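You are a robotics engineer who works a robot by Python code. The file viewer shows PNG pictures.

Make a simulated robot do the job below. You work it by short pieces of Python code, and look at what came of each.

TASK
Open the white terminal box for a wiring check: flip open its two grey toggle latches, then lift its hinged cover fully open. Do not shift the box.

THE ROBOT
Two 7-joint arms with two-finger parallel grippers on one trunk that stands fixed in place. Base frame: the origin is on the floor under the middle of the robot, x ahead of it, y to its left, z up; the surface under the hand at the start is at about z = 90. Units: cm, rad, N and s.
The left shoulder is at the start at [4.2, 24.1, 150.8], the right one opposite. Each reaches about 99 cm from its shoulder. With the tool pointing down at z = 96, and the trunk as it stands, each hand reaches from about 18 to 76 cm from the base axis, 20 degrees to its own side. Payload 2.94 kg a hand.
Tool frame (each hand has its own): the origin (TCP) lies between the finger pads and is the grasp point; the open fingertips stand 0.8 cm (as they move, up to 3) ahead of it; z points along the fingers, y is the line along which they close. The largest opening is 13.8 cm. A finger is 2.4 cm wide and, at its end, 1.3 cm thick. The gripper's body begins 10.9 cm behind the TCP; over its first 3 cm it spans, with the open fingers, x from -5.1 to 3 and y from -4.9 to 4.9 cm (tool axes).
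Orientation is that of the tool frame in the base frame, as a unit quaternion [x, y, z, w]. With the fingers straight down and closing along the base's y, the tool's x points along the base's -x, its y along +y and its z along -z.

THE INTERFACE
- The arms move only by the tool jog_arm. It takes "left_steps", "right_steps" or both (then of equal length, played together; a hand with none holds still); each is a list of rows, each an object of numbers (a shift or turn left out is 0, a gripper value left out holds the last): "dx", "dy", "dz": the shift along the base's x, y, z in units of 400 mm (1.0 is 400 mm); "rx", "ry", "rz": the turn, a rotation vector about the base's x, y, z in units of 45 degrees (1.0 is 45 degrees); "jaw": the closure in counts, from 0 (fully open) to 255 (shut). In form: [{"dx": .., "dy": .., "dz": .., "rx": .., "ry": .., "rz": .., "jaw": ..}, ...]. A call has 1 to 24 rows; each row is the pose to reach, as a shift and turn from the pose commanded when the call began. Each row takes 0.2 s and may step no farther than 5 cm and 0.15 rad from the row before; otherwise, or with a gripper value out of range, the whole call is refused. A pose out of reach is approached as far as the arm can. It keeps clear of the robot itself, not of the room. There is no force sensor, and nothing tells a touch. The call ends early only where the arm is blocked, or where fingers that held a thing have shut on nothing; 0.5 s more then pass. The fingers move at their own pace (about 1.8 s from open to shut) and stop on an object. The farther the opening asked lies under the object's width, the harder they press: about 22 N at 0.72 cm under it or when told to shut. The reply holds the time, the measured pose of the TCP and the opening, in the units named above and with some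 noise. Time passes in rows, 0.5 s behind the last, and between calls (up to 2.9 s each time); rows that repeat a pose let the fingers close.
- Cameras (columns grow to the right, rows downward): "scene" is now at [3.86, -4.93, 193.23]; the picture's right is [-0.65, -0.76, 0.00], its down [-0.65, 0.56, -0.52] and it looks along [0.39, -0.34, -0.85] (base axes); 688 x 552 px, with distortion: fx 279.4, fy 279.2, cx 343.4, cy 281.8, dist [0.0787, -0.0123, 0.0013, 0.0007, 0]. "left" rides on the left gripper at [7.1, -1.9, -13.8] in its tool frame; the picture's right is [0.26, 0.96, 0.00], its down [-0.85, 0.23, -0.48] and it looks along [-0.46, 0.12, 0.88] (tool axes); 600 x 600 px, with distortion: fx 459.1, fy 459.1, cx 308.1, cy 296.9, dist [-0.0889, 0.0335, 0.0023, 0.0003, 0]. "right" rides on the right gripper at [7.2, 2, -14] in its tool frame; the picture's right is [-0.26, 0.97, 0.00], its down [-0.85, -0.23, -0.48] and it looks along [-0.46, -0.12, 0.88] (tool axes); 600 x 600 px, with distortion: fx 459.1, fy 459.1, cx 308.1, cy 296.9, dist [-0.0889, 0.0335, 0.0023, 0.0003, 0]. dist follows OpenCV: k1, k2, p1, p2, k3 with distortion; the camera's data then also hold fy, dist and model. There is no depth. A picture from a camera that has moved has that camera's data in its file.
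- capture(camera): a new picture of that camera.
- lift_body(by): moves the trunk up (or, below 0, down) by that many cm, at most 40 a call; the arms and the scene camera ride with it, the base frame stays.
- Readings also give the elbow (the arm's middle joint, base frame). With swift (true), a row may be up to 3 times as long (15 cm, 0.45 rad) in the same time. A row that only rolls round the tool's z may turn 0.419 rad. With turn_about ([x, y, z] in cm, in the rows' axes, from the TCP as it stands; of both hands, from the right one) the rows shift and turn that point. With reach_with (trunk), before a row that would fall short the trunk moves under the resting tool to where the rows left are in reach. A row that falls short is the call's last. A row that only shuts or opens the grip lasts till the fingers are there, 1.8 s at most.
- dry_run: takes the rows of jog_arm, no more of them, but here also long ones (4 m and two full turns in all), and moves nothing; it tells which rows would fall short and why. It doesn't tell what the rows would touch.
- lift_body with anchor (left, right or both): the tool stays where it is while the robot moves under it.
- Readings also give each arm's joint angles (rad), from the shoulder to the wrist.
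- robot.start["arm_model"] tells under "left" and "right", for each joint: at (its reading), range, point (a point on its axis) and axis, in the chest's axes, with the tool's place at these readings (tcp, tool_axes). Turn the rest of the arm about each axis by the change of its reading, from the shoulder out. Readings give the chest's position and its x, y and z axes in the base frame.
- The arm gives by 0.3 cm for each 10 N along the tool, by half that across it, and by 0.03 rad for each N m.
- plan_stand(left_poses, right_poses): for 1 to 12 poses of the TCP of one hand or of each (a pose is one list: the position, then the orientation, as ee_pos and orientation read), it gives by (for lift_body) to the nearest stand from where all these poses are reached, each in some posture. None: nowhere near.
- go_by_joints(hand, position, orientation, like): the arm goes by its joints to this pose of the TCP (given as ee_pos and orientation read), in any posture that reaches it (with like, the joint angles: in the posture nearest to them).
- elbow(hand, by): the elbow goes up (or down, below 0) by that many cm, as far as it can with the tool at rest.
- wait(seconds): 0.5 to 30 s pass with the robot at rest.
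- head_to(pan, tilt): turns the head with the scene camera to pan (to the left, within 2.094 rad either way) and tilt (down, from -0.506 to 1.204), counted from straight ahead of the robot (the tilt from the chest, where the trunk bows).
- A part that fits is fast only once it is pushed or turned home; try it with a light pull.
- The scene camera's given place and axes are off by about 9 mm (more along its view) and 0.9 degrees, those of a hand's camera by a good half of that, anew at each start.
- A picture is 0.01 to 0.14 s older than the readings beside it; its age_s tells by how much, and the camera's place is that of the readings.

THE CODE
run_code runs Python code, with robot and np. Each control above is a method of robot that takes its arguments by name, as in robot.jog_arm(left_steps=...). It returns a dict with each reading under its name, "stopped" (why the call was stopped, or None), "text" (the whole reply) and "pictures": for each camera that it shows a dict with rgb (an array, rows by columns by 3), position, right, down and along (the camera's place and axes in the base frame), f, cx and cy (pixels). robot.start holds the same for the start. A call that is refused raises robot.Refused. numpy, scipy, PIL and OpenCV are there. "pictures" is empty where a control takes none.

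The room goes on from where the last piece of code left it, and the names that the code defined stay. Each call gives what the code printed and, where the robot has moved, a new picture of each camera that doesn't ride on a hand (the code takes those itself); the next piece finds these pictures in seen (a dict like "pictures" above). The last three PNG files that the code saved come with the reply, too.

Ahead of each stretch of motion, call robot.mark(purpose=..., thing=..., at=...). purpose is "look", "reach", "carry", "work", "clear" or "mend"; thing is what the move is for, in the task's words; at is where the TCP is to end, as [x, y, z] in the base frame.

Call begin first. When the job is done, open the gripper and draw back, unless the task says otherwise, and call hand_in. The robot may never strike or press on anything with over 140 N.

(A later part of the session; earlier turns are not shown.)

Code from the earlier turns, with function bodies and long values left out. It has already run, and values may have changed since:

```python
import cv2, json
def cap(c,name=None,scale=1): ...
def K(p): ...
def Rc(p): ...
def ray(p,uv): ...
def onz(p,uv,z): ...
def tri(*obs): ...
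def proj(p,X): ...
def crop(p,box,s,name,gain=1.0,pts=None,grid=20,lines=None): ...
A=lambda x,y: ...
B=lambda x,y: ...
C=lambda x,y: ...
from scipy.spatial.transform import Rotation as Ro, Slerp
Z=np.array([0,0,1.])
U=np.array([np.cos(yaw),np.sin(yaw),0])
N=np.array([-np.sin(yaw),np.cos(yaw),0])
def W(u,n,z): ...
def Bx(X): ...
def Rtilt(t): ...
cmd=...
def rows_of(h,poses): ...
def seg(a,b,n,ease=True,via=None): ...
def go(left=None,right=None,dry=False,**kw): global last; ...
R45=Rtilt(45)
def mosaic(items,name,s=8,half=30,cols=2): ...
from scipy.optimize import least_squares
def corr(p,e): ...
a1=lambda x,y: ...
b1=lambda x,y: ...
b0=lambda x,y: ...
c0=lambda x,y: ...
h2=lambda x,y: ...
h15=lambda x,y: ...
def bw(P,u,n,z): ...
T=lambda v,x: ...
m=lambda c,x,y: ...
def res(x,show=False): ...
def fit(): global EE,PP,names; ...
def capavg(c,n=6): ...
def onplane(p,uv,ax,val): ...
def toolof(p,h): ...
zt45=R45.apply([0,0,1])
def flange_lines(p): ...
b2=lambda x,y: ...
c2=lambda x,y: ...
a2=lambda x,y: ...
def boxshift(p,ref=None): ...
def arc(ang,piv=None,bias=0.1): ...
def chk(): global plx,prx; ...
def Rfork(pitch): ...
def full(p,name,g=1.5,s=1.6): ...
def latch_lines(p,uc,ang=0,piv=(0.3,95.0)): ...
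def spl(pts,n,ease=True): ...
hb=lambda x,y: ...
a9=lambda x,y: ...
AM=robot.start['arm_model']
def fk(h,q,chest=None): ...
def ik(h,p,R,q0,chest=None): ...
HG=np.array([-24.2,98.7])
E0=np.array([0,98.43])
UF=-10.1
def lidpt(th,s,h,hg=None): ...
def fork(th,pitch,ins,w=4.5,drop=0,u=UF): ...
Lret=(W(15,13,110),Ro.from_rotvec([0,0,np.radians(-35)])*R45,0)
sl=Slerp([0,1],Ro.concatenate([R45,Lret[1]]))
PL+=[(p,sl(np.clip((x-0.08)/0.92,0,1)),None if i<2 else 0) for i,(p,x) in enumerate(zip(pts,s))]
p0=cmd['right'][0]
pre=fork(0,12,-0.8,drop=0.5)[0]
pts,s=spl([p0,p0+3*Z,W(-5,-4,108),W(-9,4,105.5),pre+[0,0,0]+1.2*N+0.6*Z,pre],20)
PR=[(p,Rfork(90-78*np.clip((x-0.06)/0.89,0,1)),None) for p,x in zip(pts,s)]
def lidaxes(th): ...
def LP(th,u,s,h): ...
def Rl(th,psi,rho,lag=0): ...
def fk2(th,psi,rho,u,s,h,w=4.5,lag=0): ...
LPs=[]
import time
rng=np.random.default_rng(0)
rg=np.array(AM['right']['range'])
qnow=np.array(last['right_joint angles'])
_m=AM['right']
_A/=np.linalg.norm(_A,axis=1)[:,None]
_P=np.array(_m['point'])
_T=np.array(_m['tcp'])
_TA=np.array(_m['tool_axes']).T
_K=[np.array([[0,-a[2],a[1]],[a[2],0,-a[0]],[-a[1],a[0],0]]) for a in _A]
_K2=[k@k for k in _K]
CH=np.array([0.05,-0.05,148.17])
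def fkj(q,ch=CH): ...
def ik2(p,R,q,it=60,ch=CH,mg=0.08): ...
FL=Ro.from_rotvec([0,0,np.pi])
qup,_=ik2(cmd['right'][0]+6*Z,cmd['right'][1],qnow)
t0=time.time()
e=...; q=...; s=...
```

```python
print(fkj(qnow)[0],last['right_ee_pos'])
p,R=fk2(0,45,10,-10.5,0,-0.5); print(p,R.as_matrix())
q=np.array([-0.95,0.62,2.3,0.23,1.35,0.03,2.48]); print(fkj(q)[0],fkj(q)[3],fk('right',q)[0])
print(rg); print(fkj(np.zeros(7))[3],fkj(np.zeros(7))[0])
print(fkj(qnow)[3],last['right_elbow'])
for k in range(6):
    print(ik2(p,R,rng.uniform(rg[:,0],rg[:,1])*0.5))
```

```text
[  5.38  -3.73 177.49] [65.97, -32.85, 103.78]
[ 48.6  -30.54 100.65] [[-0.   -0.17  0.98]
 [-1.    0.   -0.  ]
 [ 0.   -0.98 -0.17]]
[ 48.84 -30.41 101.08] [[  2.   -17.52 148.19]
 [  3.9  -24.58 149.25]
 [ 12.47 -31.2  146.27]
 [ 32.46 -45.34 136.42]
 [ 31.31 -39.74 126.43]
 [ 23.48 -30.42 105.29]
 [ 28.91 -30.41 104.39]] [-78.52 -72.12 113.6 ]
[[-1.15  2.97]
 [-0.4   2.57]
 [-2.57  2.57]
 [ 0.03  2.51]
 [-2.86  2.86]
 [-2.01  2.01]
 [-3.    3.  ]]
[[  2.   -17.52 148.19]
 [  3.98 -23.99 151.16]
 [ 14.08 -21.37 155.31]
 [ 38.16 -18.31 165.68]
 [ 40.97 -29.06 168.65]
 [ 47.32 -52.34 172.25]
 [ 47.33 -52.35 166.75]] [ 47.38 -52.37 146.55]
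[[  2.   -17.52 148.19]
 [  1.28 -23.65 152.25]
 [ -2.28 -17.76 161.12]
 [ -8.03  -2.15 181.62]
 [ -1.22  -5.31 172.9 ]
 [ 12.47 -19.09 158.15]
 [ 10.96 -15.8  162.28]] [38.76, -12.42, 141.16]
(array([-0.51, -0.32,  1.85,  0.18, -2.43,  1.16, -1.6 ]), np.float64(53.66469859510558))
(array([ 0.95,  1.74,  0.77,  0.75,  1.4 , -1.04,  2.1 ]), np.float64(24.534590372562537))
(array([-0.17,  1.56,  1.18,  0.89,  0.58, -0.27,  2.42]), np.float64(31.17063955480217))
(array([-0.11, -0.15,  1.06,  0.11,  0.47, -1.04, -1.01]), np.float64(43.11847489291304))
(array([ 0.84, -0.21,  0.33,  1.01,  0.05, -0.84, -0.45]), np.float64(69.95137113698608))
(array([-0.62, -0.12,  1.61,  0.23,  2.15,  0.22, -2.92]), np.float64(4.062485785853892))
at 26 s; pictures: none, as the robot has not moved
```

```python
_fkj=fkj; _AT=np.array(_m['at'])
def fkj(q,ch=CH): return _fkj(q-_AT,ch)
print(fkj(qnow)[0])
qup,_=ik2(cmd['right'][0]+6*Z,cmd['right'][1],qnow); print(qup)
for psi0 in (0,30,45,60,90):
  for flip in (0,1):
    f=lambda pr:(pr[0],pr[1]*FL if flip else pr[1])
    p,R=f(fk2(0,psi0,10,-10.5,0,-0.5)); sols=[]
    for k in range(80):
        q,e=ik2(p,R,rng.uniform(rg[:,0],rg[:,1])*0.8)
        if e<0.05:
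            qq=q;me=0;ms=0
            for th in range(5,111,5):
                q2,e2=ik2(*f(fk2(th,psi0+(45-psi0)*th/110,10-35*th/110,-9,3,0)),qq,15); me=max(me,e2); ms=max(ms,np.abs(q2-qq).max()); qq=q2
            sols.append((np.linalg.norm(q-qup),q,me,ms,qq))
    sols.sort(key=lambda s:s[0]); print('==',psi0,flip,len(sols))
    for s in sols[:2]+[s for s in sols[2:] if s[2]<0.1][:2]: print('  ',round(s[0],2),s[1],round(s[2],2),round(s[3],2),s[4],'elb',fkj(s[1])[3][3],fkj(s[4])[3][3])
```

```text
[ 66.09 -32.92 103.93]
[ 1.55 -0.17  2.06  1.37  1.68  1.32  1.4 ]
== 0 0 23
   3.36 [-0.21 -0.1  -0.31  1.84  1.69  1.02  2.92] 22.53 0.53 [1.27 0.36 1.87 1.07 2.54 1.61 1.42] elb [ -2.68 -20.28 111.19] [ 39.37 -32.93 139.91]
   5.16 [-0.22 -0.23 -0.15  1.44 -1.85 -0.89  0.24] 0.01 0.23 [ 0.94  0.45  0.79  1.01  0.35 -1.66 -0.98] elb [ -2.26 -15.91 111.96] [ 34.68 -37.88 132.3 ]
   5.16 [-0.21 -0.22 -0.16  1.44 -1.84 -0.9   0.24] 0.01 0.23 [ 0.94  0.45  0.79  1.01  0.36 -1.66 -0.98] elb [ -2.24 -16.14 111.9 ] [ 34.65 -37.91 132.28]
   5.16 [-0.2  -0.18 -0.2   1.44 -1.78 -0.94  0.23] 0.02 0.23 [ 0.94  0.45  0.79  1.01  0.36 -1.66 -0.98] elb [ -2.07 -17.39 111.6 ] [ 34.67 -37.89 132.29]
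== 0 1 27
   3.37 [-0.27 -0.31 -0.15  1.83  1.54  0.79 -0.24] 22.03 1.01 [ 1.51  0.45  2.29  1.13  2.12  1.42 -1.93] elb [ -3.53 -12.96 112.98] [ 40.67 -33.05 148.21]
   3.37 [-0.26 -0.29 -0.16  1.83  1.55  0.81 -0.24] 22.03 1.01 [ 1.51  0.45  2.29  1.13  2.12  1.42 -1.93] elb [ -3.53 -13.5  112.81] [ 40.67 -33.05 148.21]
   6.08 [ 1.37  0.13 -2.48  1.49 -2.31  1.8   1.44] 0.02 0.57 [ 1.19  1.28 -1.74  0.87 -0.3   0.74 -1.25] elb [ 39.42 -19.23 138.04] [ 25.67 -55.21 149.34]
   6.08 [ 1.36  0.15 -2.45  1.5  -2.34  1.82  1.42] 0.02 0.57 [ 1.19  1.28 -1.74  0.87 -0.3   0.74 -1.25] elb [ 39.46 -20.   137.83] [ 25.67 -55.21 149.34]
== 30 0 32
   3.33 [-0.42 -0.07  0.08  1.91  2.78  0.12  1.92] 65.12 1.2 [ 1.93  2.49 -2.49  2.37  2.78  0.36  2.92] elb [-10.42 -21.9  112.74] [-13.78 -57.1  151.38]
   3.6 [-0.31  0.39 -0.38  2.02  2.11  0.68  2.91] 73.09 1.37 [ 1.92  2.49 -2.49  2.37  2.72  0.33  2.92] elb [ -7.25 -37.87 114.1 ] [-13.92 -57.03 151.63]
   5.0 [-0.36  0.18 -0.26  1.64 -1.72 -0.45  0.35] 0.02 0.41 [ 0.69  0.82  0.05  1.13  1.13 -1.36 -0.59] elb [ -8.9  -30.57 112.6 ] [ 26.32 -49.57 132.24]
   5.0 [-0.37  0.13 -0.2   1.65 -1.8  -0.38  0.38] 0.01 0.55 [ 0.69  0.81  0.07  1.13  1.11 -1.37 -0.6 ] elb [ -9.3  -28.64 112.46] [ 26.52 -49.24 132.02]
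== 30 1 19
   3.68 [-0.18  0.6  -0.59  2.02  2.12  0.93 -0.06] 27.56 0.85 [ 1.49  1.24 -1.95  1.02  2.76 -0.65  2.16] elb [ -2.39 -44.47 116.4 ] [ 28.47 -52.45 155.55]
   3.7 [-0.38  0.21 -0.21  2.01  2.17  0.48 -0.43] 7.08 0.81 [ 1.49  1.24 -1.96  1.01  2.78 -0.65  2.15] elb [ -9.69 -31.61 113.02] [ 28.55 -52.37 155.62]
   6.37 [-0.41 -0.07  0.04  1.7  -2.37 -0.12 -2.35] 0.01 0.27 [ 0.85  0.54  0.95  0.85 -2.78  1.59 -1.21] elb [ -9.84 -22.05 112.54] [ 31.66 -42.31 131.13]
   6.37 [-0.41 -0.08  0.07  1.72 -2.48 -0.09 -2.25] 0.01 0.24 [ 0.85  0.54  0.95  0.85 -2.78  1.59 -1.21] elb [ -9.86 -21.58 112.59] [ 31.66 -42.32 131.13]
== 45 0 34
   3.56 [-0.38  0.43 -0.17  1.97  2.48  0.23  2.61] 66.25 1.68 [ 2.24  2.49 -2.49  2.21  2.77 -0.    2.92] elb [ -9.62 -39.59 115.51] [-10.41 -58.4  147.19]
   3.59 [-0.37  0.46 -0.2   1.98  2.41  0.27  2.69] 65.62 1.71 [ 1.93  2.49 -2.49  2.37  2.76  0.35  2.92] elb [ -9.31 -40.46 115.81] [-13.81 -57.09 151.43]
   4.53 [-0.35 -0.27  0.29  1.65 -1.44  0.44 -0.38] 0.01 0.47 [ 0.84  0.55  0.94  0.84 -2.77  1.59  1.94] elb [ -6.97 -15.39 112.9 ] [ 31.53 -42.49 131.11]
   4.53 [-0.36 -0.25  0.26  1.65 -1.41  0.41 -0.39] 0.01 0.49 [ 0.84  0.56  0.92  0.84 -2.75  1.58  1.94] elb [ -7.34 -16.09 112.81] [ 31.41 -42.67 131.1 ]
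== 45 1 38
   3.5 [-0.38 -0.29  0.21  2.01  0.94 -0.46  0.43] 0.01 0.3 [ 0.9   0.47  0.71  1.03  0.44 -1.65  2.21] elb [ -7.6  -14.44 113.33] [ 33.84 -38.88 131.62]
   3.5 [-0.37 -0.32  0.24  2.01  0.96 -0.49  0.38] 0.01 0.29 [ 0.9   0.47  0.71  1.03  0.44 -1.65  2.21] elb [ -7.04 -13.48 113.49] [ 33.81 -38.92 131.59]
   3.54 [-0.42 -0.05 -0.07  1.94  0.45 -0.16  1.06] 0.01 0.18 [ 0.85  0.52  0.59  1.05  0.57 -1.62  2.28] elb [-10.48 -22.37 112.72] [ 32.46 -40.61 130.81]
   3.67 [-0.42 -0.   -0.12  1.86  0.05 -0.06  1.49] 0.01 0.18 [ 0.76  0.63  0.37  1.09  0.81 -1.54  2.41] elb [-10.6  -23.93 112.69] [ 29.77 -44.26 130.33]
== 60 0 37
   3.73 [ 1.08 -0.32  2.36  1.89  0.51 -1.92  2.61] 32.79 0.43 [ 1.86  0.47  2.49  1.95 -0.6  -1.41  2.92] elb [ 30.8  -10.54 127.1 ] [ 39.86 -29.46 161.01]
   3.77 [-0.32  0.69 -0.25  1.93  2.36  0.06  2.92] 64.67 1.84 [ 2.31  2.49 -2.49  2.25  2.71  0.37  2.92] elb [ -6.83 -47.76 119.63] [ -9.48 -58.64 146.41]
   4.4 [-0.22 -0.25  0.58  1.59 -1.66  0.9  -0.23] 0.01 0.22 [ 0.82  0.59  0.85  0.82 -2.67  1.56  1.98] elb [ -2.9  -17.12 111.75] [ 30.78 -43.62 131.11]
   4.4 [-0.23 -0.23  0.54  1.59 -1.63  0.87 -0.23] 0.01 0.22 [ 0.81  0.6   0.81  0.82 -2.63  1.55  1.99] elb [ -3.5  -17.91 111.67] [ 30.49 -44.07 131.16]
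== 60 1 36
   3.49 [-0.4   0.27 -0.05  1.97  1.19 -0.28  0.61] 0.01 0.19 [ 0.79  0.58  0.46  1.08  0.72 -1.57  2.36] elb [-10.36 -34.12 113.81] [ 30.84 -42.77 130.34]
   3.5 [-0.4   0.22 -0.    1.97  1.22 -0.34  0.55] 0.02 0.21 [ 0.8   0.58  0.47  1.08  0.7  -1.58  2.35] elb [-10.27 -32.57 113.4 ] [ 31.   -42.55 130.36]
   3.5 [-0.39  0.21  0.    1.97  1.22 -0.35  0.54] 0.02 0.22 [ 0.8   0.57  0.48  1.07  0.7  -1.58  2.35] elb [-10.24 -32.26 113.32] [ 31.03 -42.51 130.37]
   3.51 [-0.39  0.41 -0.21  1.94  0.88 -0.08  1.  ] 0.01 0.18 [ 0.75  0.64  0.36  1.09  0.82 -1.53  2.42] elb [-10.05 -38.64 115.24] [ 29.61 -44.5  130.35]
== 90 0 33
   4.02 [-0.09  0.92 -0.32  1.57  2.64 -0.61  2.79] 74.04 1.62 [ 2.24  2.49 -2.49  2.21  2.78  0.01  2.92] elb [  1.96 -54.19 124.66] [-10.42 -58.39 147.21]
   4.04 [-0.08  0.94 -0.36  1.56  2.7  -0.61  2.75] 74.04 1.62 [ 2.24  2.49 -2.49  2.21  2.78  0.01  2.92] elb [  2.45 -54.64 125.24] [-10.42 -58.39 147.21]
   4.23 [-0.12  0.31  0.25  1.27 -1.26  1.13 -0.28] 0.02 0.2 [ 0.74  0.96 -0.15  0.71 -1.68  1.2   2.17] elb [  0.15 -37.11 112.71] [ 25.82 -52.25 136.28]
   4.23 [-0.1   0.23  0.36  1.27 -1.38  1.21 -0.25] 0.01 0.2 [ 0.73  0.86  0.15  0.72 -1.97  1.31  2.15] elb [  1.08 -34.77 111.95] [ 26.77 -50.35 134.15]
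== 90 1 38
   3.71 [-0.12  0.2   0.43  1.68  1.58 -1.24  0.15] 0.01 0.19 [ 0.75  0.65  0.34  1.1   0.85 -1.52  2.43] elb [  0.33 -33.5  111.66] [ 29.37 -44.84 130.38]
   3.72 [-0.17  0.36  0.26  1.67  1.74 -1.06  0.13] 0.01 0.19 [ 0.69  0.8   0.09  1.13  1.09 -1.38  2.53] elb [ -1.57 -38.84 113.48] [ 26.7  -48.96 131.85]
   3.74 [-0.    0.01  0.67  1.68  1.39 -1.48  0.13] 0.01 0.19 [ 0.85  0.52  0.6   1.05  0.57 -1.62  2.28] elb [  4.43 -27.24 110.77] [ 32.48 -40.58 130.81]
   3.81 [-0.19  0.63  0.    1.65  2.07 -0.79  0.01] 0.02 0.31 [ 1.5   1.24 -1.96  1.01  2.78 -0.65  2.15] elb [ -1.82 -47.07 118.09] [ 28.57 -52.35 155.65]
at 26 s; pictures: none, as the robot has not moved
```

```python
def fk3(th,psi,rho,u,s,h,w=4.5):
    p,R=fk2(th,psi,rho,u,s,h,w); return p,R*FL
for psi0,backd,up in ((90,7,3),(80,7,3),(90,8,6)):
    p,R=fk3(0,psi0,6,-10.2,-0.45,-0.6); p=p-R.apply([0,0,backd])+up*Z
    for q2 in (0.15,0.35,0.55):
        qe,e=ik2(p,R,np.array([-0.17,q2,0.26-(q2-.36),1.67,1.74+(q2-.36),-1.06+(q2-.36),0.13]))
        for lift in (7,):
            qs,_=ik2(cmd['right'][0]+lift*Z,cmd['right'][1],qnow)
            ps=np.array([fkj(qs+(qe-qs)*s)[0] for s in np.linspace(0,1,11)])
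            dl=(ps[-1]-ps[0])/np.linalg.norm(ps[-1]-ps[0]); dev=np.linalg.norm(np.cross(ps-ps[0],dl),axis=1).max()
            print(psi0,backd,up,qe,round(e,2),'dev',round(dev,1),'minz',ps[:,2].min().round(1))
            print('   ',[Bx(x).round(0).tolist() for x in ps])
for psi1 in (90,70,55):
    q=np.array([-0.17,0.36,0.26,1.67,1.74,-1.06,0.13])
    for th in range(0,121,5):
        q,e=ik2(*fk3(th,90+(psi1-90)*th/110,6-24*th/110,-8.5,2.5,0),q)
        if th in(60,100,110,120): print(psi1,th,q,round(e,2),Bx(fkj(q)[3][5]),fkj(q)[3][3])
```

```text
90 7 3 [-0.19  0.21  0.57  1.73  1.72 -1.37  0.14] 0.0 dev 48.2 minz 104.1
    [[-2.0, -12.0, 110.0], [-14.0, -22.0, 107.0], [-27.0, -29.0, 109.0], [-36.0, -34.0, 114.0], [-41.0, -37.0, 121.0], [-41.0, -38.0, 126.0], [-36.0, -37.0, 129.0], [-30.0, -32.0, 127.0], [-23.0, -25.0, 121.0], [-19.0, -14.0, 113.0], [-20.0, 0.0, 104.0]]
90 7 3 [-0.27  0.38  0.39  1.72  1.89 -1.17  0.09] 0.01 dev 52.5 minz 104.1
    [[-2.0, -12.0, 110.0], [-15.0, -22.0, 108.0], [-29.0, -30.0, 110.0], [-39.0, -36.0, 116.0], [-44.0, -39.0, 124.0], [-44.0, -40.0, 130.0], [-38.0, -38.0, 133.0], [-31.0, -34.0, 131.0], [-23.0, -26.0, 124.0], [-19.0, -15.0, 114.0], [-20.0, 0.0, 104.0]]
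90 7 3 [-0.31  0.56  0.23  1.7   2.09 -1.    0.  ] 0.01 dev 56.4 minz 104.1
    [[-2.0, -12.0, 110.0], [-16.0, -23.0, 109.0], [-30.0, -32.0, 112.0], [-41.0, -37.0, 119.0], [-46.0, -40.0, 127.0], [-45.0, -41.0, 135.0], [-39.0, -40.0, 138.0], [-30.0, -35.0, 135.0], [-23.0, -28.0, 127.0], [-18.0, -16.0, 115.0], [-20.0, 0.0, 104.0]]
80 7 3 [-0.28  0.07  0.57  1.9   1.62 -1.22  0.18] 0.02 dev 46.6 minz 104.1
    [[-2.0, -12.0, 110.0], [-15.0, -21.0, 107.0], [-28.0, -27.0, 107.0], [-38.0, -31.0, 112.0], [-43.0, -34.0, 118.0], [-43.0, -35.0, 123.0], [-39.0, -33.0, 125.0], [-32.0, -29.0, 124.0], [-26.0, -22.0, 119.0], [-21.0, -12.0, 112.0], [-20.0, 2.0, 104.0]]
80 7 3 [-0.38  0.27  0.38  1.89  1.79 -0.99  0.14] 0.0 dev 51.5 minz 104.1
    [[-2.0, -12.0, 110.0], [-16.0, -21.0, 107.0], [-30.0, -28.0, 109.0], [-41.0, -33.0, 114.0], [-46.0, -35.0, 121.0], [-46.0, -36.0, 127.0], [-42.0, -35.0, 130.0], [-34.0, -31.0, 129.0], [-26.0, -24.0, 122.0], [-21.0, -13.0, 113.0], [-20.0, 2.0, 104.0]]
80 7 3 [-0.42  0.48  0.21  1.87  2.01 -0.78  0.05] 0.0 dev 56.0 minz 104.1
    [[-2.0, -12.0, 110.0], [-17.0, -22.0, 108.0], [-31.0, -29.0, 110.0], [-43.0, -34.0, 117.0], [-49.0, -37.0, 125.0], [-49.0, -38.0, 132.0], [-43.0, -37.0, 136.0], [-34.0, -33.0, 133.0], [-26.0, -26.0, 126.0], [-20.0, -14.0, 115.0], [-20.0, 2.0, 104.0]]
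90 8 6 [-0.21  0.22  0.6   1.82  1.73 -1.38  0.23] 0.0 dev 48.4 minz 107.2
    [[-2.0, -12.0, 110.0], [-15.0, -22.0, 107.0], [-28.0, -29.0, 109.0], [-38.0, -34.0, 114.0], [-44.0, -37.0, 121.0], [-43.0, -37.0, 128.0], [-39.0, -36.0, 131.0], [-32.0, -31.0, 130.0], [-25.0, -24.0, 124.0], [-21.0, -13.0, 116.0], [-21.0, 0.0, 107.0]]
90 8 6 [-0.3   0.41  0.42  1.81  1.9  -1.17  0.17] 0.0 dev 52.7 minz 107.2
    [[-2.0, -12.0, 110.0], [-16.0, -22.0, 108.0], [-30.0, -30.0, 110.0], [-41.0, -35.0, 116.0], [-47.0, -38.0, 125.0], [-47.0, -38.0, 132.0], [-41.0, -37.0, 136.0], [-33.0, -33.0, 134.0], [-25.0, -26.0, 127.0], [-21.0, -14.0, 117.0], [-21.0, 0.0, 107.0]]
90 8 6 [-0.35  0.6   0.27  1.79  2.11 -0.98  0.07] 0.0 dev 56.8 minz 107.2
    [[-2.0, -12.0, 110.0], [-16.0, -23.0, 109.0], [-31.0, -31.0, 112.0], [-43.0, -36.0, 119.0], [-49.0, -39.0, 128.0], [-49.0, -40.0, 136.0], [-42.0, -38.0, 140.0], [-33.0, -34.0, 138.0], [-25.0, -27.0, 130.0], [-20.0, -15.0, 119.0], [-21.0, 0.0, 107.0]]
90 60 [ 0.05  0.58  0.33  1.58  2.02 -0.95  1.29] 0.0 [-37.18 -11.99 116.71] [  6.79 -46.35 117.7 ]
90 100 [ 0.3   0.78  0.2   1.22  2.03 -0.84  2.  ] 0.0 [-36.65 -22.16 121.1 ] [ 15.32 -50.98 124.42]
90 110 [ 0.41  0.81  0.15  1.05  2.02 -0.86  2.13] 0.0 [-36.42 -25.07 121.48] [ 18.53 -51.24 126.69]
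90 120 [ 0.56  0.83  0.1   0.8   2.   -0.93  2.23] 0.02 [-36.14 -28.09 121.52] [ 22.81 -50.68 129.64]
70 60 [-0.02  0.63  0.26  1.8   1.71 -0.78  1.61] 0.0 [-36.66  -9.28 121.41] [  4.28 -47.67 118.39]
70 100 [ 0.35  0.87  0.12  1.34  1.66 -0.93  2.34] 0.0 [-35.24 -23.68 129.75] [ 16.55 -52.88 127.43]
70 110 [ 0.53  0.89  0.06  1.06  1.68 -1.05  2.37] 0.01 [-34.73 -28.33 130.46] [ 21.58 -52.28 130.7 ]
70 120 [ 0.95  0.86  0.    0.35  1.63 -1.23  2.15] 0.03 [-34.16 -33.21 130.41] [ 31.39 -48.34 139.72]
55 60 [-0.03  0.61  0.23  1.93  1.37 -0.78  1.9 ] 0.0 [-35.6   -7.3  124.84] [  3.88 -47.06 117.91]
55 100 [ 0.46  0.85  0.13  1.35  1.38 -1.16  2.47] 0.0 [-32.42 -24.73 135.72] [ 19.92 -51.84 128.52]
55 110 [ 0.7   0.87  0.04  0.98  1.42 -1.28  2.41] 0.02 [-31.36 -30.53 136.53] [ 26.03 -50.68 133.6 ]
55 120 [ 0.93  0.92 -0.26  0.61  1.59 -1.27  2.35] 2.38 [-30.38 -33.56 136.65] [ 30.36 -49.51 139.8 ]
at 26 s; pictures: none, as the robot has not moved
```

```python
def plan(qs,pe,Re,qe0,n=14,wl=0.25):
    ps=fkj(qs)[0]; Rm=Re.as_matrix()
    Q0=np.array([qs+(qe0-qs)*s for s in np.arange(1,n+1)/n])
    def f(x):
        Q=np.vstack([qs,x.reshape(n,7)]); Fk=[fkj(q) for q in Q]; Pp=np.array([a[0] for a in Fk])
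        r=[np.diff(Q,axis=0).ravel()*1.0,np.diff(Q,2,axis=0).ravel()*1.5,np.diff(Pp,axis=0).ravel()*wl]
        r+=[np.concatenate([cv2.Rodrigues(Fk[i+1][1]@Fk[i][1].T)[0][:,0] for i in range(n)])*1.5]
        r+=[3*(Pp[-1]-pe),60*cv2.Rodrigues(Rm@Fk[-1][1].T)[0][:,0]]
        return np.concatenate(r)
    lo=np.tile(rg[:,0]+0.1,n);hi=np.tile(rg[:,1]-0.1,n)
    s=least_squares(f,np.clip(Q0.ravel(),lo+1e-3,hi-1e-3),bounds=(lo,hi),max_nfev=60)
    return s.x.reshape(n,7),s.cost
qs,_=ik2(cmd['right'][0]+5*Z,cmd['right'][1],qnow)
p,R=fk3(0,90,6,-10.2,-0.45,-0.6); pe=p-R.apply([0,0,7])+5*Z
t0=time.time()
Q1,c=plan(qs,pe,R,np.array([-0.1,0.1,0.7,1.73,1.6,-1.5,0.14]),n=12); print(c,time.time()-t0)
for q in Q1:
    a=fkj(q); print(q,Bx(a[0]),a[1][:,2],a[3][3])
P=[(cmd['right'][0]+5*Z,cmd['right'][1],None)]+[(fkj(q)[0],Ro.from_matrix(fkj(q)[1]),None) for q in Q1]
go(right=P,dry=True)
```

```text
4.491821011811014 5.68431282043457
[ 1.29 -0.27  1.61  1.35  1.82  1.49  1.29] [ -3.02 -11.65 107.76] [-0.06 -0.15 -0.99] [ 35.99 -10.39 135.66]
[ 1.04 -0.3   1.16  1.39  1.95  1.61  1.16] [ -4.53 -11.19 107.45] [-0.07 -0.32 -0.95] [ 32.52 -11.22 128.91]
[ 0.78 -0.3   0.76  1.49  2.03  1.64  1.04] [ -6.   -10.59 107.15] [-0.   -0.51 -0.86] [ 27.79 -12.47 122.86]
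[ 0.52 -0.3   0.44  1.65  2.06  1.53  0.9 ] [ -7.43  -9.7  106.87] [ 0.16 -0.67 -0.73] [ 21.34 -13.36 117.69]
[ 0.26 -0.28  0.22  1.81  2.06  1.31  0.77] [ -8.89  -8.67 106.67] [ 0.37 -0.75 -0.56] [ 13.82 -14.6  113.92]
[ 0.03 -0.22  0.08  1.92  2.08  1.03  0.65] [-10.38  -7.55 106.52] [ 0.58 -0.73 -0.37] [  6.09 -16.81 111.73]
[-0.17 -0.12  0.02  1.98  2.1   0.7   0.53] [-11.88  -6.34 106.41] [ 0.77 -0.61 -0.19] [ -0.94 -20.35 111.02]
[-0.31  0.01  0.02  2.    2.13  0.37  0.43] [-13.41  -5.05 106.32] [ 0.91 -0.41 -0.05] [ -6.43 -25.2  111.53]
[-0.39  0.17  0.07  1.98  2.16  0.03  0.34] [-14.96  -3.7  106.25] [ 0.99 -0.14  0.03] [ -9.83 -30.94 112.94]
[-0.41  0.33  0.13  1.92  2.18 -0.3   0.24] [-16.53  -2.34 106.18] [0.98 0.17 0.05] [-11.   -36.98 114.94]
[-0.4   0.5   0.17  1.85  2.19 -0.61  0.13] [-18.13  -0.96 106.13] [ 0.89  0.46 -0.  ] [-10.03 -42.77 117.28]
[-0.33  0.65  0.19  1.75  2.18 -0.92  0.01] [-19.82   0.44 106.11] [ 0.7  0.7 -0.1] [ -7.21 -47.82 119.79]
right hand would fall short: row 11, 12, 13 (row 11: the arm would meet the robot's body; short by 1.1 cm and 3.142 rad; another posture of the arm reaches the last pose; with reach_with the robot looks for a place from which the rows are in reach)
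at 26 s; pictures: scene
```

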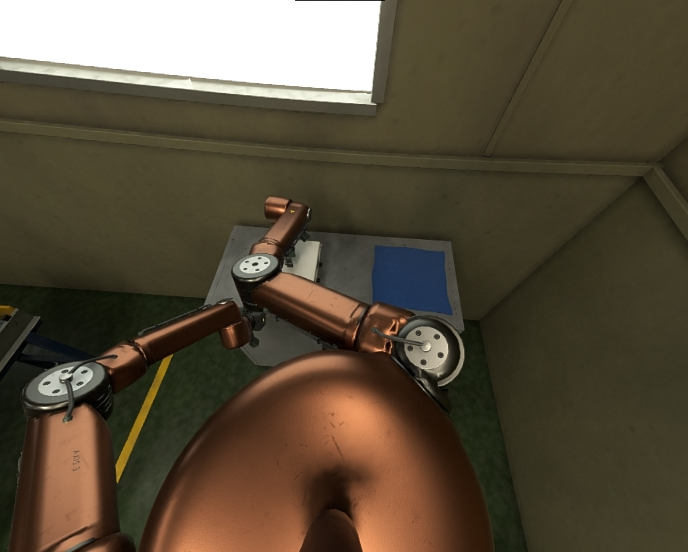

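```python
def rows_of(h,poses):
    p0,R0,_=cmd[h]; rows=[]; prev=np.zeros(3)
    for p,R,j in poses:
        d=(p-p0)/40; r=(R*R0.inv()).as_rotvec(); n_=np.linalg.norm(r)
        if n_>1e-6:
            alt=r*(1-2*np.pi/n_)
            if np.linalg.norm(alt-prev)<np.linalg.norm(r-prev): r=alt
        prev=r; r=r/(np.pi/4)
        row=dict(dx=d[0],dy=d[1],dz=d[2],rx=r[0],ry=r[1],rz=r[2]); row={k:float(v) for k,v in row.items()}
        if j is not None: row['jaw']=int(round(j))
        rows.append(row)
    return rows
lidP=[(*fk3(0,90,6,-10.2,-0.45,-0.6),None)]+[(*fk3(th,90-10*th/110,6-24*th/110,-8.5,2.5,0),None) for th in (10,25,40,55,70,85,100,110,118)]
go(right=P+lidP,dry=True)
tot=0
for i,(p_,R_,_) in enumerate(P):
    if i: tot+=(R_*P[i-1][1].inv()).magnitude()
    print(round(tot,2),'cam',Bx(p_+R_.apply([7.2,2,-14])),'tips z',[round((p_+R_.apply([0,s*3.5,3]))[2],1) for s in(-1,1)])
```

```text
right hand would fall short: row 20, 21, 22, 23 (row 20: joint 7 at its end (1 is at the shoulder); short by 3.4 cm and 0.175 rad; another posture of the arm reaches the last pose; with reach_with the robot looks for a place from which the rows are in reach)
0 cam [ -8.7  -10.   122.09] tips z [np.float64(105.1), np.float64(105.1)]
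0.29 cam [ -8.35 -10.51 122.66] tips z [np.float64(104.9), np.float64(104.7)]
0.58 cam [ -7.64 -10.1  122.98] tips z [np.float64(104.7), np.float64(104.5)]
0.91 cam [ -6.91  -8.21 122.81] tips z [np.float64(104.6), np.float64(104.5)]
1.25 cam [ -6.91  -4.81 121.96] tips z [np.float64(104.7), np.float64(104.7)]
1.61 cam [ -7.92  -0.99 120.53] tips z [np.float64(104.8), np.float64(105.2)]
1.97 cam [ -9.8    2.69 118.63] tips z [np.float64(104.8), np.float64(106.0)]
2.35 cam [-12.51   5.97 116.4 ] tips z [np.float64(104.6), np.float64(107.1)]
2.73 cam [-16.06   8.53 114.09] tips z [np.float64(104.2), np.float64(108.1)]
3.12 cam [-20.31  10.07 112.03] tips z [np.float64(103.7), np.float64(109.0)]
3.52 cam [-24.91  10.43 110.5 ] tips z [np.float64(103.2), np.float64(109.5)]
3.91 cam [-29.45   9.59 109.65] tips z [np.float64(102.7), np.float64(109.5)]
4.31 cam [-33.53   7.65 109.56] tips z [np.float64(102.3), np.float64(109.3)]
at 26 s; pictures: scene
```

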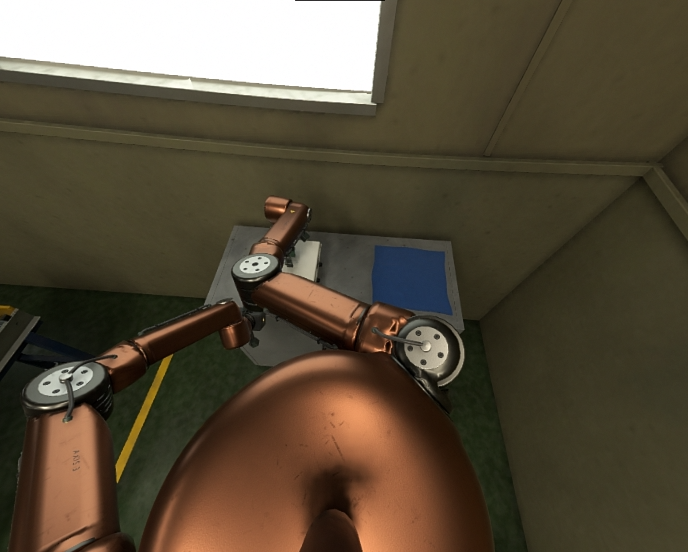

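```python
def trans(u,p0deg,lean,n=10,w=6.2):
    p0=cmd['right'][0]
    hook=fork(0,p0deg,1.1,w=w,drop=0.3,u=u)[0]; pre=hook+1.6*N+0.3*Z
    pts,s=spl([p0,p0+3*Z,W(-1.5+0.3*(u+1.5),-5,107),pre+3*Z+0.6*N,pre],n,ease=False)
    out=[]
    for p,x in zip(pts,s):
        y=np.clip((x-0.08)/0.75,0,1)
        out.append((p,Ro.from_rotvec(N*np.radians(lean)*np.sin(np.pi*y**0.7))*Rfork(90-(90-p0deg)*y**1.3),None))
    return out+[(hook,Rfork(p0deg),None)]
print((Ro.from_rotvec(N*0.3)*Rfork(90)).apply([0,0,1])@U)
for u in (-10.1,-2.5):
  for p0deg in (35,50):
    for lean in (0,15,30):
        T_=trans(u,p0deg,lean)
        Lp=[(*fork(th,np.interp(th,[0,50,110],[p0deg,50,75]),np.interp(th,[5,40],[1.1,4.5]),u=u),None) for th in (15,30,45,60,70,80,90,100,105,110,115)]
        print(u,p0deg,lean,end=': '); go(right=T_+Lp,dry=True)
```

```text
-0.29552020666133966
-10.1 35 0: right hand would fall short: row 5, 6, 7, 8, 9, 10, 11, 12, 13, 14, 15 (row 5: joint 2, 3 at its end (1 is at the shoulder); short by 2.1 cm and 0.105 rad; the last pose is in reach with the trunk moved by -5.0 cm; with reach_with the robot looks for a place from which the rows are in reach)
-10.1 35 15: right hand would fall short: row 5, 6, 7, 8, 9, 10, 11, 12, 13, 14, 15 (row 5: joint 2, 3 at its end (1 is at the shoulder); short by 1.3 cm and 0.07 rad; the last pose is in reach with the trunk moved by -5.0 cm; with reach_with the robot looks for a place from which the rows are in reach)
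-10.1 35 30: right hand would fall short: row 6, 7, 8, 9, 10, 11, 12, 13, 14, 15 (row 6: joint 2, 3 at its end (1 is at the shoulder); short by 2.9 cm and 0.175 rad; the last pose is in reach with the trunk moved by -5.0 cm; with reach_with the robot looks for a place from which the rows are in reach)
-10.1 50 0: right hand would fall short: row 5, 6, 7, 8, 9, 10, 11, 12, 13, 14, 15 (row 5: joint 2, 3 at its end (1 is at the shoulder); short by 0.7 cm and 0.017 rad; the last pose is in reach with the trunk moved by -5.0 cm; with reach_with the robot looks for a place from which the rows are in reach)
-10.1 50 15: right hand would fall short: row 6, 7, 8, 9, 10, 11, 12, 13, 14, 15 (row 6: joint 2, 3 at its end (1 is at the shoulder); short by 2.6 cm and 0.105 rad; the last pose is in reach with the trunk moved by -5.0 cm; with reach_with the robot looks for a place from which the rows are in reach)
-10.1 50 30: right hand would fall short: row 6, 7, 8, 9, 10, 11, 12, 13, 14, 15 (row 6: joint 2, 3 at its end (1 is at the shoulder); short by 1.4 cm and 0.087 rad; the last pose is in reach with the trunk moved by -5.0 cm; with reach_with the robot looks for a place from which the rows are in reach)
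-2.5 35 0: right hand would fall short: row 5, 6, 7, 8, 9, 10, 11, 12, 13, 14, 15, 21, 22 (row 5: joint 2, 3 at its end (1 is at the shoulder); short by 1.7 cm and 0.087 rad; no clear posture reaches the last pose from here; it does with the tool turned by [-0.367, -0.367, 0.0] rad about the base axes; with reach_with the robot looks for a place from which the rows are in reach)
-2.5 35 15: right hand would fall short: row 5, 6, 7, 8, 9, 10, 11, 12, 13, 14, 15, 21, 22 (row 5: joint 2, 3 at its end (1 is at the shoulder); short by 0.7 cm and 0.035 rad; no clear posture reaches the last pose from here; it does with the tool turned by [-0.367, -0.367, 0.0] rad about the base axes; with reach_with the robot looks for a place from which the rows are in reach)
-2.5 35 30: right hand would fall short: row 6, 7, 8, 9, 10, 11, 12, 13, 14, 15, 21, 22 (row 6: joint 2, 3 at its end (1 is at the shoulder); short by 2.0 cm and 0.14 rad; no clear posture reaches the last pose from here; it does with the tool turned by [-0.367, -0.367, 0.0] rad about the base axes; with reach_with the robot looks for a place from which the rows are in reach)
-2.5 50 0: right hand would fall short: row 6, 7, 8, 9, 10, 11, 12, 13, 14, 15, 21, 22 (row 6: joint 2, 3 at its end (1 is at the shoulder); short by 2.5 cm and 0.105 rad; no clear posture reaches the last pose from here; it does with the tool turned by [-0.367, -0.367, 0.0] rad about the base axes; with reach_with the robot looks for a place from which the rows are in reach)
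-2.5 50 15: right hand would fall short: row 6, 7, 8, 9, 10, 11, 12, 13, 14, 15, 21, 22 (row 6: joint 2, 3 at its end (1 is at the shoulder); short by 1.6 cm and 0.087 rad; no clear posture reaches the last pose from here; it does with the tool turned by [-0.367, -0.367, 0.0] rad about the base axes; with reach_with the robot looks for a place from which the rows are in reach)
-2.5 50 30: right hand would fall short: row 6, 7, 8, 9, 10, 11, 12, 13, 14, 15, 21, 22 (row 6: joint 2, 3 at its end (1 is at the shoulder); short by 0.6 cm and 0.035 rad; no clear posture reaches the last pose from here; it does with the tool turned by [-0.367, -0.367, 0.0] rad about the base axes; with reach_with the robot looks for a place from which the rows are in reach)
at 26 s; pictures: scene
```

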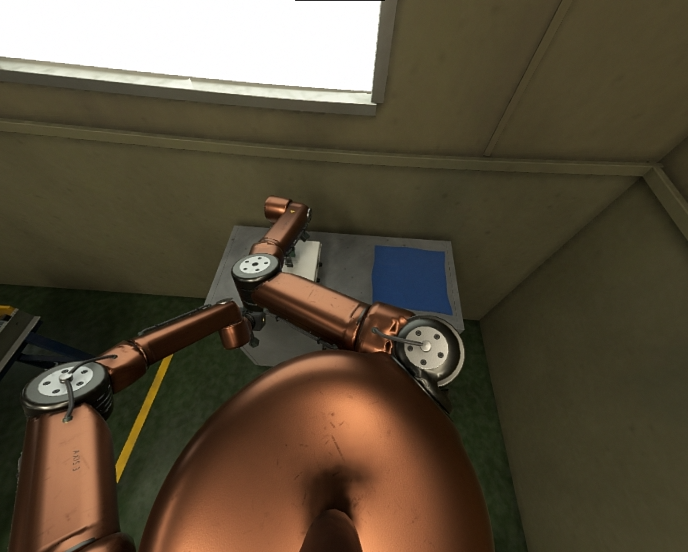

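```python
def family(p,R,q0,ch=CH):
    # walk the self-motion both ways
    q0,e=ik2(p,R,q0,200,ch,0.03)
    if e>0.1: return []
    out=[q0]
    for sg in(1,-1):
        q=q0.copy();prev=None;L=[]
        for k in range(60):
            nv=np.linalg.svd(fkj(q,ch)[2])[2][-1]
            if prev is None: nv=nv*np.sign(nv[2])*sg
            elif nv@prev<0: nv=-nv
            prev=nv;q2=q+0.12*nv
            if ((q2<rg[:,0]+.03)|(q2>rg[:,1]-.03)).any(): break
            q,e=ik2(p,R,q2,20,ch,0.0);L.append(q)
        out=out+L if sg==1 else L[::-1]+out
    return out
for p0deg in (35,45):
    q=np.array([0.2,-0.2,0,2.1,2.1,1.3,2.2])
    for th in (0,15,30,45,60,75,90,100,105,110,115):
        p,R=fork(th,np.interp(th,[0,50,110],[p0deg,45,74]),np.interp(th,[5,40],[1.1,4.5]),w=np.interp(th,[10,40],[6,4.6]))
        Fm=family(p,R,q)
        if Fm: q=Fm[len(Fm)//3]; print(p0deg,th,Fm[0],Fm[-1],fkj(Fm[0])[3][3],fkj(Fm[-1])[3][3])
        else: print(p0deg,th,'none')
for lift in (5,8,12):
    Fm=family(cmd['right'][0]+lift*Z,cmd['right'][1],qnow); print(lift,Fm[0],fkj(Fm[0])[3][3],min(f[1] for f in Fm))
p,R=fork(0,40,1.1,w=6,drop=0.3); p=p+3*N+6*Z
Fm=family(p,R,np.array([0.2,-0.2,0,2.1,2.1,1.3,2.2]))
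qs,_=ik2(cmd['right'][0]+6*Z,cmd['right'][1],qnow)
for qe in Fm[::-3][:4]:
    ps=np.array([fkj(qs+(qe-qs)*s)[0] for s in np.linspace(0,1,11)])
    dl=(ps[-1]-ps[0])/np.linalg.norm(ps[-1]-ps[0]); dev=np.linalg.norm(np.cross(ps-ps[0],dl),axis=1).max()
    print(qe,fkj(qe)[3][3],round(dev,1),[Bx(x).round(0).tolist() for x in ps])
```

```text
35 0 [ 0.19  0.51 -0.56  1.98  2.72  1.69  2.92] [-0.12 -0.33  0.08  2.03  2.32  1.04  2.17] [ 12.16 -41.32 115.87] [  1.21 -13.21 112.51]
35 15 [ 0.2   0.48 -0.4   2.08  2.8   1.76  2.73] [-0.02 -0.33  0.15  2.13  2.4   1.2   2.  ] [ 12.85 -40.81 115.83] [  4.54 -13.12 112.61]
35 30 [ 0.21  0.32 -0.13  2.11  2.79  1.75  2.42] [ 0.15 -0.31  0.27  2.16  2.46  1.36  1.86] [ 13.24 -36.03 114.02] [  9.99 -13.98 113.09]
35 45 [0.3  0.23 0.08 2.07 2.8  1.76 2.19] [ 0.37 -0.32  0.47  2.12  2.48  1.45  1.7 ] [ 16.83 -32.76 114.4 ] [ 16.61 -13.5  115.3 ]
35 60 [0.47 0.15 0.31 1.95 2.79 1.81 1.96] [ 0.67 -0.33  0.77  2.02  2.43  1.51  1.5 ] [ 22.65 -29.86 116.8 ] [ 24.73 -12.48 120.29]
35 75 [0.66 0.19 0.49 1.72 2.8  1.84 1.83] [ 1.96 -0.13  2.49  1.85  1.93  0.59  0.79] [ 28.57 -30.33 121.35] [ 37.23  -7.68 157.53]
35 90 [0.84 0.29 0.6  1.39 2.81 1.8  1.78] [1.94 0.17 2.5  1.54 1.42 0.63 1.1 ] [ 33.21 -32.81 127.2 ] [ 39.8  -17.75 160.68]
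35 100 [0.97 0.37 0.69 1.09 2.78 1.72 1.76] [1.85 0.35 2.52 1.22 1.11 0.75 1.36] [ 35.86 -34.58 132.22] [ 40.64 -25.12 159.52]
35 105 [1.04 0.44 0.7  0.89 2.79 1.66 1.78] [1.77 0.41 2.49 1.02 1.05 0.86 1.46] [ 36.8  -36.44 135.53] [ 40.91 -28.47 157.09]
35 110 [1.14 0.54 0.71 0.58 2.79 1.54 1.81] [1.65 0.5  2.49 0.73 0.98 1.   1.59] [ 37.64 -38.71 140.58] [ 40.52 -33.13 153.75]
35 115 [1.41 0.56 1.9  0.36 1.56 1.22 1.71] [1.41 0.55 1.89 0.36 1.57 1.23 1.71] [ 39.01 -38.13 147.23] [ 39.   -38.13 147.19]
45 0 [ 0.11  0.33 -0.27  1.99  2.79  1.63  2.61] [-0.02 -0.36  0.22  2.04  2.46  1.19  1.99] [  9.3  -36.01 113.01] [  4.59 -12.42 112.86]
45 15 [ 0.14  0.28 -0.16  2.08  2.79  1.72  2.46] [ 0.07 -0.35  0.24  2.13  2.47  1.33  1.9 ] [ 10.75 -34.56 112.9 ] [  7.23 -12.6  113.07]
45 30 [ 0.21  0.24 -0.04  2.1   2.8   1.76  2.32] [ 0.2  -0.32  0.32  2.15  2.49  1.43  1.82] [ 13.45 -33.4  113.33] [ 11.57 -13.75 113.54]
45 45 [0.31 0.22 0.09 2.06 2.81 1.78 2.18] [ 0.38 -0.32  0.49  2.12  2.48  1.46  1.69] [ 17.09 -32.59 114.47] [ 17.01 -13.42 115.49]
45 60 [0.47 0.15 0.32 1.95 2.79 1.81 1.96] [ 0.67 -0.33  0.77  2.02  2.43  1.51  1.5 ] [ 22.65 -29.75 116.78] [ 24.75 -12.39 120.34]
45 75 [0.66 0.18 0.49 1.72 2.8  1.84 1.83] [ 1.96 -0.12  2.49  1.85  1.93  0.58  0.79] [ 28.59 -30.25 121.35] [ 37.23  -7.72 157.61]
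45 90 [0.84 0.29 0.61 1.39 2.81 1.8  1.78] [1.94 0.17 2.5  1.54 1.42 0.63 1.1 ] [ 33.23 -32.75 127.2 ] [ 39.79 -17.79 160.74]
45 100 [0.97 0.37 0.69 1.09 2.78 1.72 1.76] [1.85 0.35 2.52 1.22 1.11 0.75 1.36] [ 35.87 -34.54 132.22] [ 40.63 -25.15 159.55]
45 105 [1.04 0.44 0.7  0.89 2.79 1.66 1.78] [1.77 0.41 2.5  1.02 1.04 0.86 1.46] [ 36.82 -36.4  135.53] [ 40.9  -28.5  157.11]
45 110 [1.14 0.54 0.71 0.58 2.79 1.54 1.81] [1.65 0.51 2.49 0.73 0.98 1.   1.59] [ 37.65 -38.69 140.58] [ 40.52 -33.15 153.77]
45 115 [1.41 0.55 1.89 0.36 1.57 1.23 1.71] [1.41 0.55 1.88 0.36 1.58 1.23 1.71] [ 39.01 -38.13 147.2 ] [ 39.   -38.13 147.14]
5 [0.82 0.07 0.67 1.2  2.79 1.92 1.92] [ 32.38 -25.34 124.72] -0.22455801813356302
8 [0.87 0.03 0.74 1.26 2.69 1.97 1.85] [ 33.29 -23.7  125.85] -0.22859496038534782
12 [ 1.03 -0.1   1.01  1.37  2.36  1.97  1.65] [ 35.27 -18.13 129.61] -0.2275436302340743
[-0.11 -0.35  0.02  2.21  2.35  1.28  2.03] [  1.76 -12.28 112.82] 25.3 [[-2.0, -12.0, 109.0], [-10.0, -16.0, 107.0], [-18.0, -18.0, 107.0], [-23.0, -19.0, 108.0], [-26.0, -20.0, 109.0], [-26.0, -20.0, 110.0], [-25.0, -18.0, 111.0], [-22.0, -15.0, 111.0], [-18.0, -11.0, 110.0], [-14.0, -5.0, 109.0], [-10.0, 3.0, 108.0]]
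[-0.06 -0.13 -0.1   2.2   2.42  1.46  2.2 ] [  2.86 -19.96 110.97] 28.9 [[-2.0, -12.0, 109.0], [-11.0, -16.0, 108.0], [-19.0, -20.0, 109.0], [-24.0, -22.0, 111.0], [-27.0, -23.0, 113.0], [-28.0, -23.0, 115.0], [-26.0, -21.0, 116.0], [-23.0, -18.0, 116.0], [-18.0, -13.0, 114.0], [-14.0, -6.0, 111.0], [-10.0, 3.0, 108.0]]
[ 0.    0.09 -0.21  2.19  2.52  1.62  2.37] [  5.19 -27.56 110.85] 32.5 [[-2.0, -12.0, 109.0], [-11.0, -17.0, 109.0], [-20.0, -21.0, 112.0], [-25.0, -24.0, 115.0], [-28.0, -25.0, 118.0], [-29.0, -25.0, 121.0], [-26.0, -24.0, 122.0], [-22.0, -21.0, 121.0], [-17.0, -16.0, 118.0], [-13.0, -8.0, 113.0], [-10.0, 3.0, 108.0]]
[ 0.09  0.29 -0.33  2.18  2.64  1.76  2.56] [  8.51 -34.38 112.4 ] 35.8 [[-2.0, -12.0, 109.0], [-11.0, -18.0, 111.0], [-20.0, -23.0, 114.0], [-26.0, -26.0, 119.0], [-29.0, -28.0, 124.0], [-28.0, -28.0, 127.0], [-25.0, -26.0, 129.0], [-20.0, -23.0, 127.0], [-15.0, -17.0, 123.0], [-11.0, -9.0, 116.0], [-10.0, 3.0, 108.0]]
at 26 s; pictures: none, as the robot has not moved
```

```python
Lret=(W(13,20,110),Ro.from_rotvec([0,0,np.radians(-20)])*R45,0)
p0=cmd['left'][0]
pts,s=spl([p0,p0-3*zt45,Lret[0]],10); sl=Slerp([0,1],Ro.concatenate([R45,Lret[1]]))
PL=[(p,sl(np.clip((x-0.1)/0.9,0,1)),None if i<2 else 0) for i,(p,x) in enumerate(zip(pts,s))]
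q=np.array(last['left_joint angles'])
for p,R,j in PL: q,e=ik('left',p,R,q); print(q,round(e,2))
PR=[(p,R,None if i<4 else 142) for i,(p,R,j) in enumerate(seg(cmd['right'],(cmd['right'][0]+4.5*Z,Rfork(90),None),10))]
go(left=PL,right=PR,dry=True)
```

```text
[ 1.32  0.3  -1.8   1.32 -2.65  0.48 -1.83] 0.0
[ 1.33  0.34 -1.79  1.39 -2.66  0.52 -1.82] 0.0
[ 1.35  0.4  -1.8   1.47 -2.65  0.49 -1.84] 0.0
[ 1.39  0.46 -1.82  1.55 -2.64  0.46 -1.86] 0.0
[ 1.44  0.54 -1.86  1.63 -2.63  0.4  -1.88] 0.0
[ 1.5   0.61 -1.9   1.69 -2.62  0.33 -1.9 ] 0.0
[ 1.55  0.67 -1.95  1.74 -2.61  0.25 -1.91] 0.0
[ 1.6   0.71 -2.01  1.77 -2.61  0.18 -1.92] 0.0
[ 1.64  0.74 -2.04  1.78 -2.62  0.12 -1.93] 0.0
[ 1.65  0.75 -2.06  1.78 -2.62  0.1  -1.93] 0.0
every row is in reach
at 26 s; pictures: scene
```

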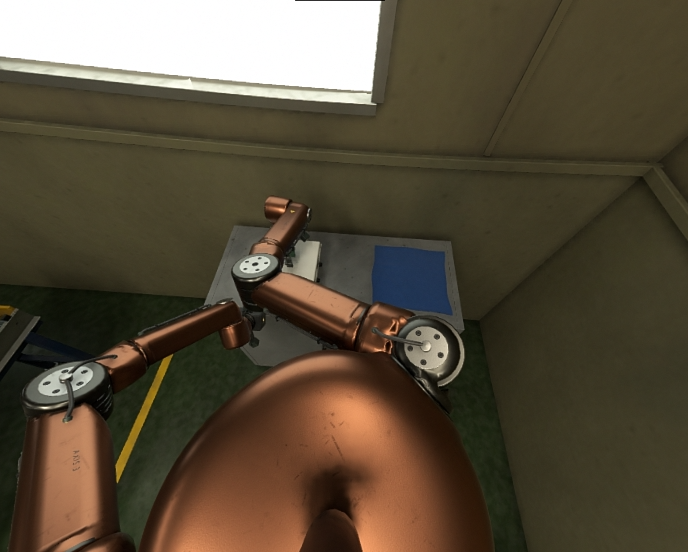

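```python
Lret=(W(11,20,110),Ro.from_rotvec([0,0,np.radians(-14)])*R45,0)
p0=cmd['left'][0]
pts,s=spl([p0,p0-3*zt45,Lret[0]],10); sl=Slerp([0,1],Ro.concatenate([R45,Lret[1]]))
PL=[(p0,R45,160)]+[(p,sl(np.clip((x-0.1)/0.9,0,1)),None if i<1 else 0) for i,(p,x) in enumerate(zip(pts,s))]
PR=[(cmd['right'][0],cmd['right'][1],None)]+PR
robot.mark(purpose='clear',thing='left grey toggle latch',at=[float(x) for x in Lret[0]])
go(left=PL,right=PR)
pl13=capavg('left',4); c=corr(pl13,EE['left'])
crop(pl13,(0,0,600,600),2,'a',1.4,lines=latch_lines(c,PP['lu'],80)+latch_lines(c,-PP['lu'],80)+flange_lines(c),grid=50)
```

```text
left box [ 11.1   20.11 110.  ] err [0.1  0.11 0.  ] rot err [-3.  2.  0.] w 13.77 q [1.518, 0.803, -1.881, 1.861, -2.498, 0.311, -2.08] elb [38.31, 39.75, 151.87]
right box [ -1.46 -11.91 107.42] err [ 0.04  0.09 -0.17] rot err [-2. -1.  0.] w 6.11 q [1.543, -0.168, 2.091, 1.363, 1.679, 1.281, 1.4] elb [39.0, -11.15, 143.36]
stopped None t 29.9 chest [0.04, 0.01, 148.24]
at 30 s; pictures: scene, a.png
```

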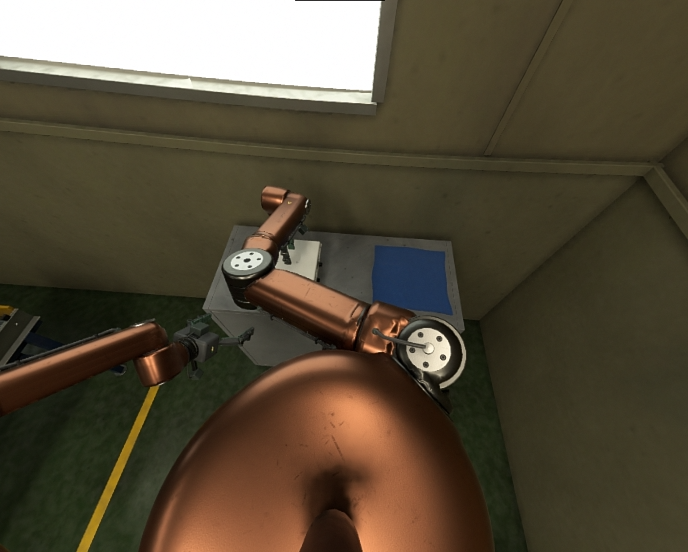

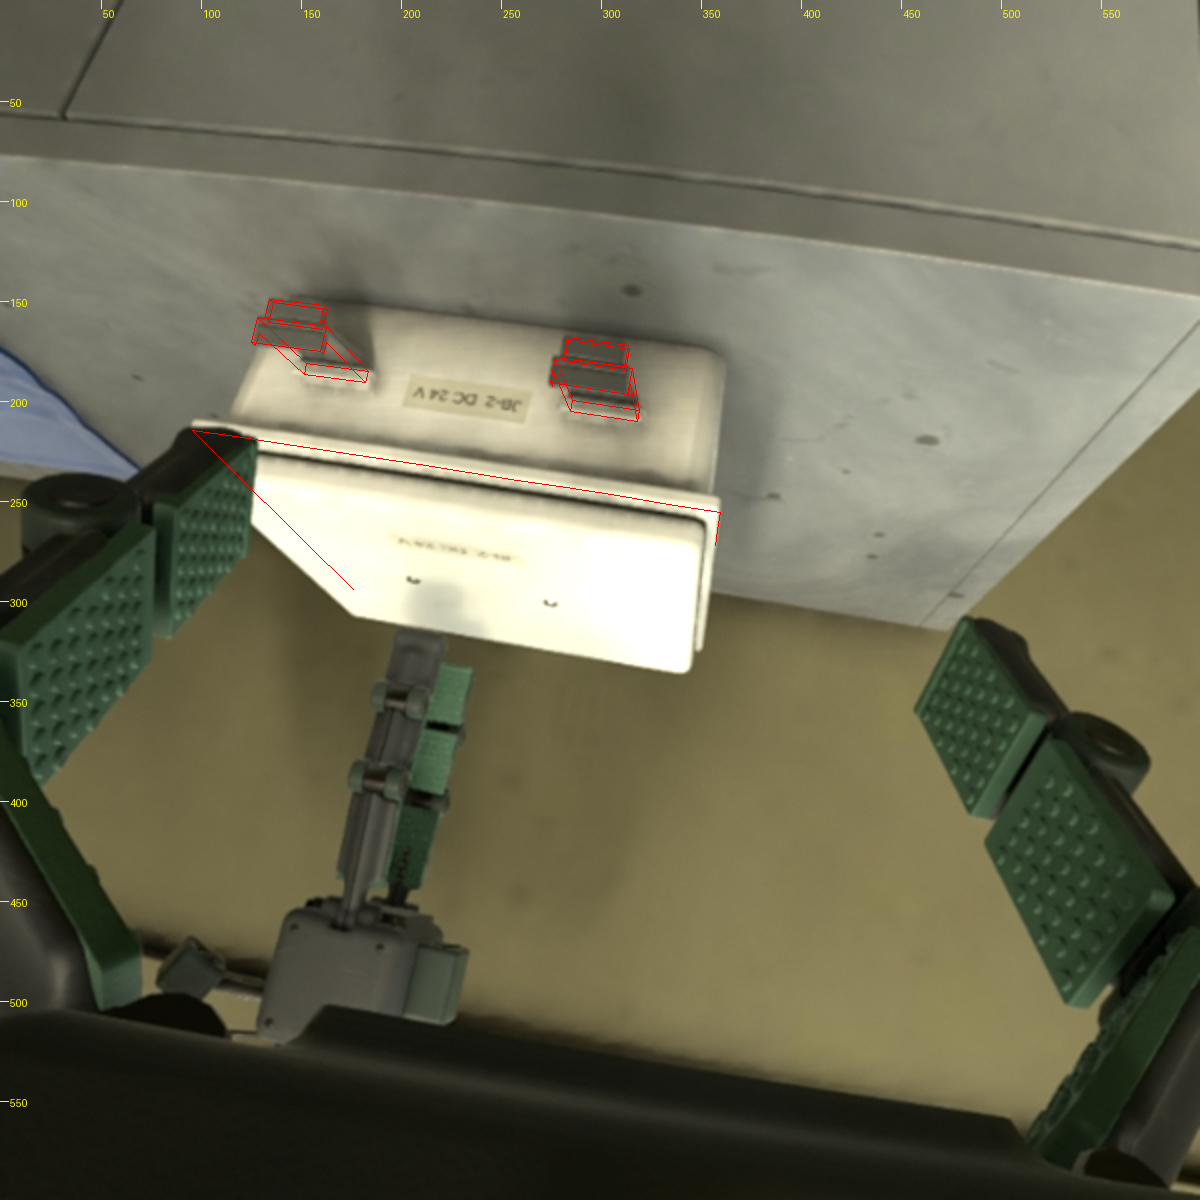

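```python
PITCH0=35
hook=fork(0,PITCH0,0.9,w=6.11,drop=0.35)[0]
robot.mark(purpose='reach',thing='hinged cover',at=[float(x) for x in hook])
r=robot.elbow(hand='right',by=-13); print(r['text']); last=r
for p0deg in (25,35,45):
    T_=trans(UF,p0deg,0)
    Lp=[(*fork(th,np.interp(th,[0,50,110],[p0deg,45,74]),np.interp(th,[5,40],[1.1,4.5])),None) for th in (15,30,45,60,70,80,90,100,105,110,115)]
    print(p0deg,end=': '); go(right=T_+Lp,dry=True)
```

```text
t: 31.8
left_ee_pos: [52.17, -1.04, 110.05]
left_orientation: [0.454, 0.804, -0.19, 0.333]
left_grip_width: 13.77
left_joint angles: [1.518, 0.801, -1.881, 1.859, -2.498, 0.311, -2.08]
left_elbow: [38.25, 39.82, 152.36]
right_ee_pos: [65.93, -32.57, 107.46]
right_orientation: [-0.383, 0.924, -0.001, -0.001]
right_grip_width: 6.11
right_joint angles: [1.082, -0.187, 1.285, 1.319, 2.21, 1.714, 1.581]
right_elbow: [34.79, -15.01, 130.23]
trunk travel left (down, up): [-65.3, 8.1]
chest position: [0.0, -0.04, 148.17]
chest axes: [[1.0, 0.0001, -0.0019], [-0.0001, 1.0, -0.0001], [0.0019, 0.0001, 1.0]]
head pan, tilt: [-0.712, 1.023]
25: right hand would fall short: row 5, 6, 7, 8, 9, 10, 11, 12, 13, 14, 15 (row 5: joint 2, 3 at its end (1 is at the shoulder); short by 2.9 cm and 0.175 rad; another posture of the arm reaches the last pose; with reach_with the robot looks for a place from which the rows are in reach)
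35: right hand would fall short: row 5 (row 5: the arm would meet the robot's body; short by 2.4 cm and 0.122 rad; another posture of the arm reaches the last pose; with reach_with the robot looks for a place from which the rows are in reach)
45: right hand would fall short: row 5, 6, 7, 8, 9, 10, 11, 12, 13, 14, 15 (row 5: joint 2, 3 at its end (1 is at the shoulder); short by 1.1 cm and 0.035 rad; another posture of the arm reaches the last pose; with reach_with the robot looks for a place from which the rows are in reach)
at 32 s; pictures: scene
```

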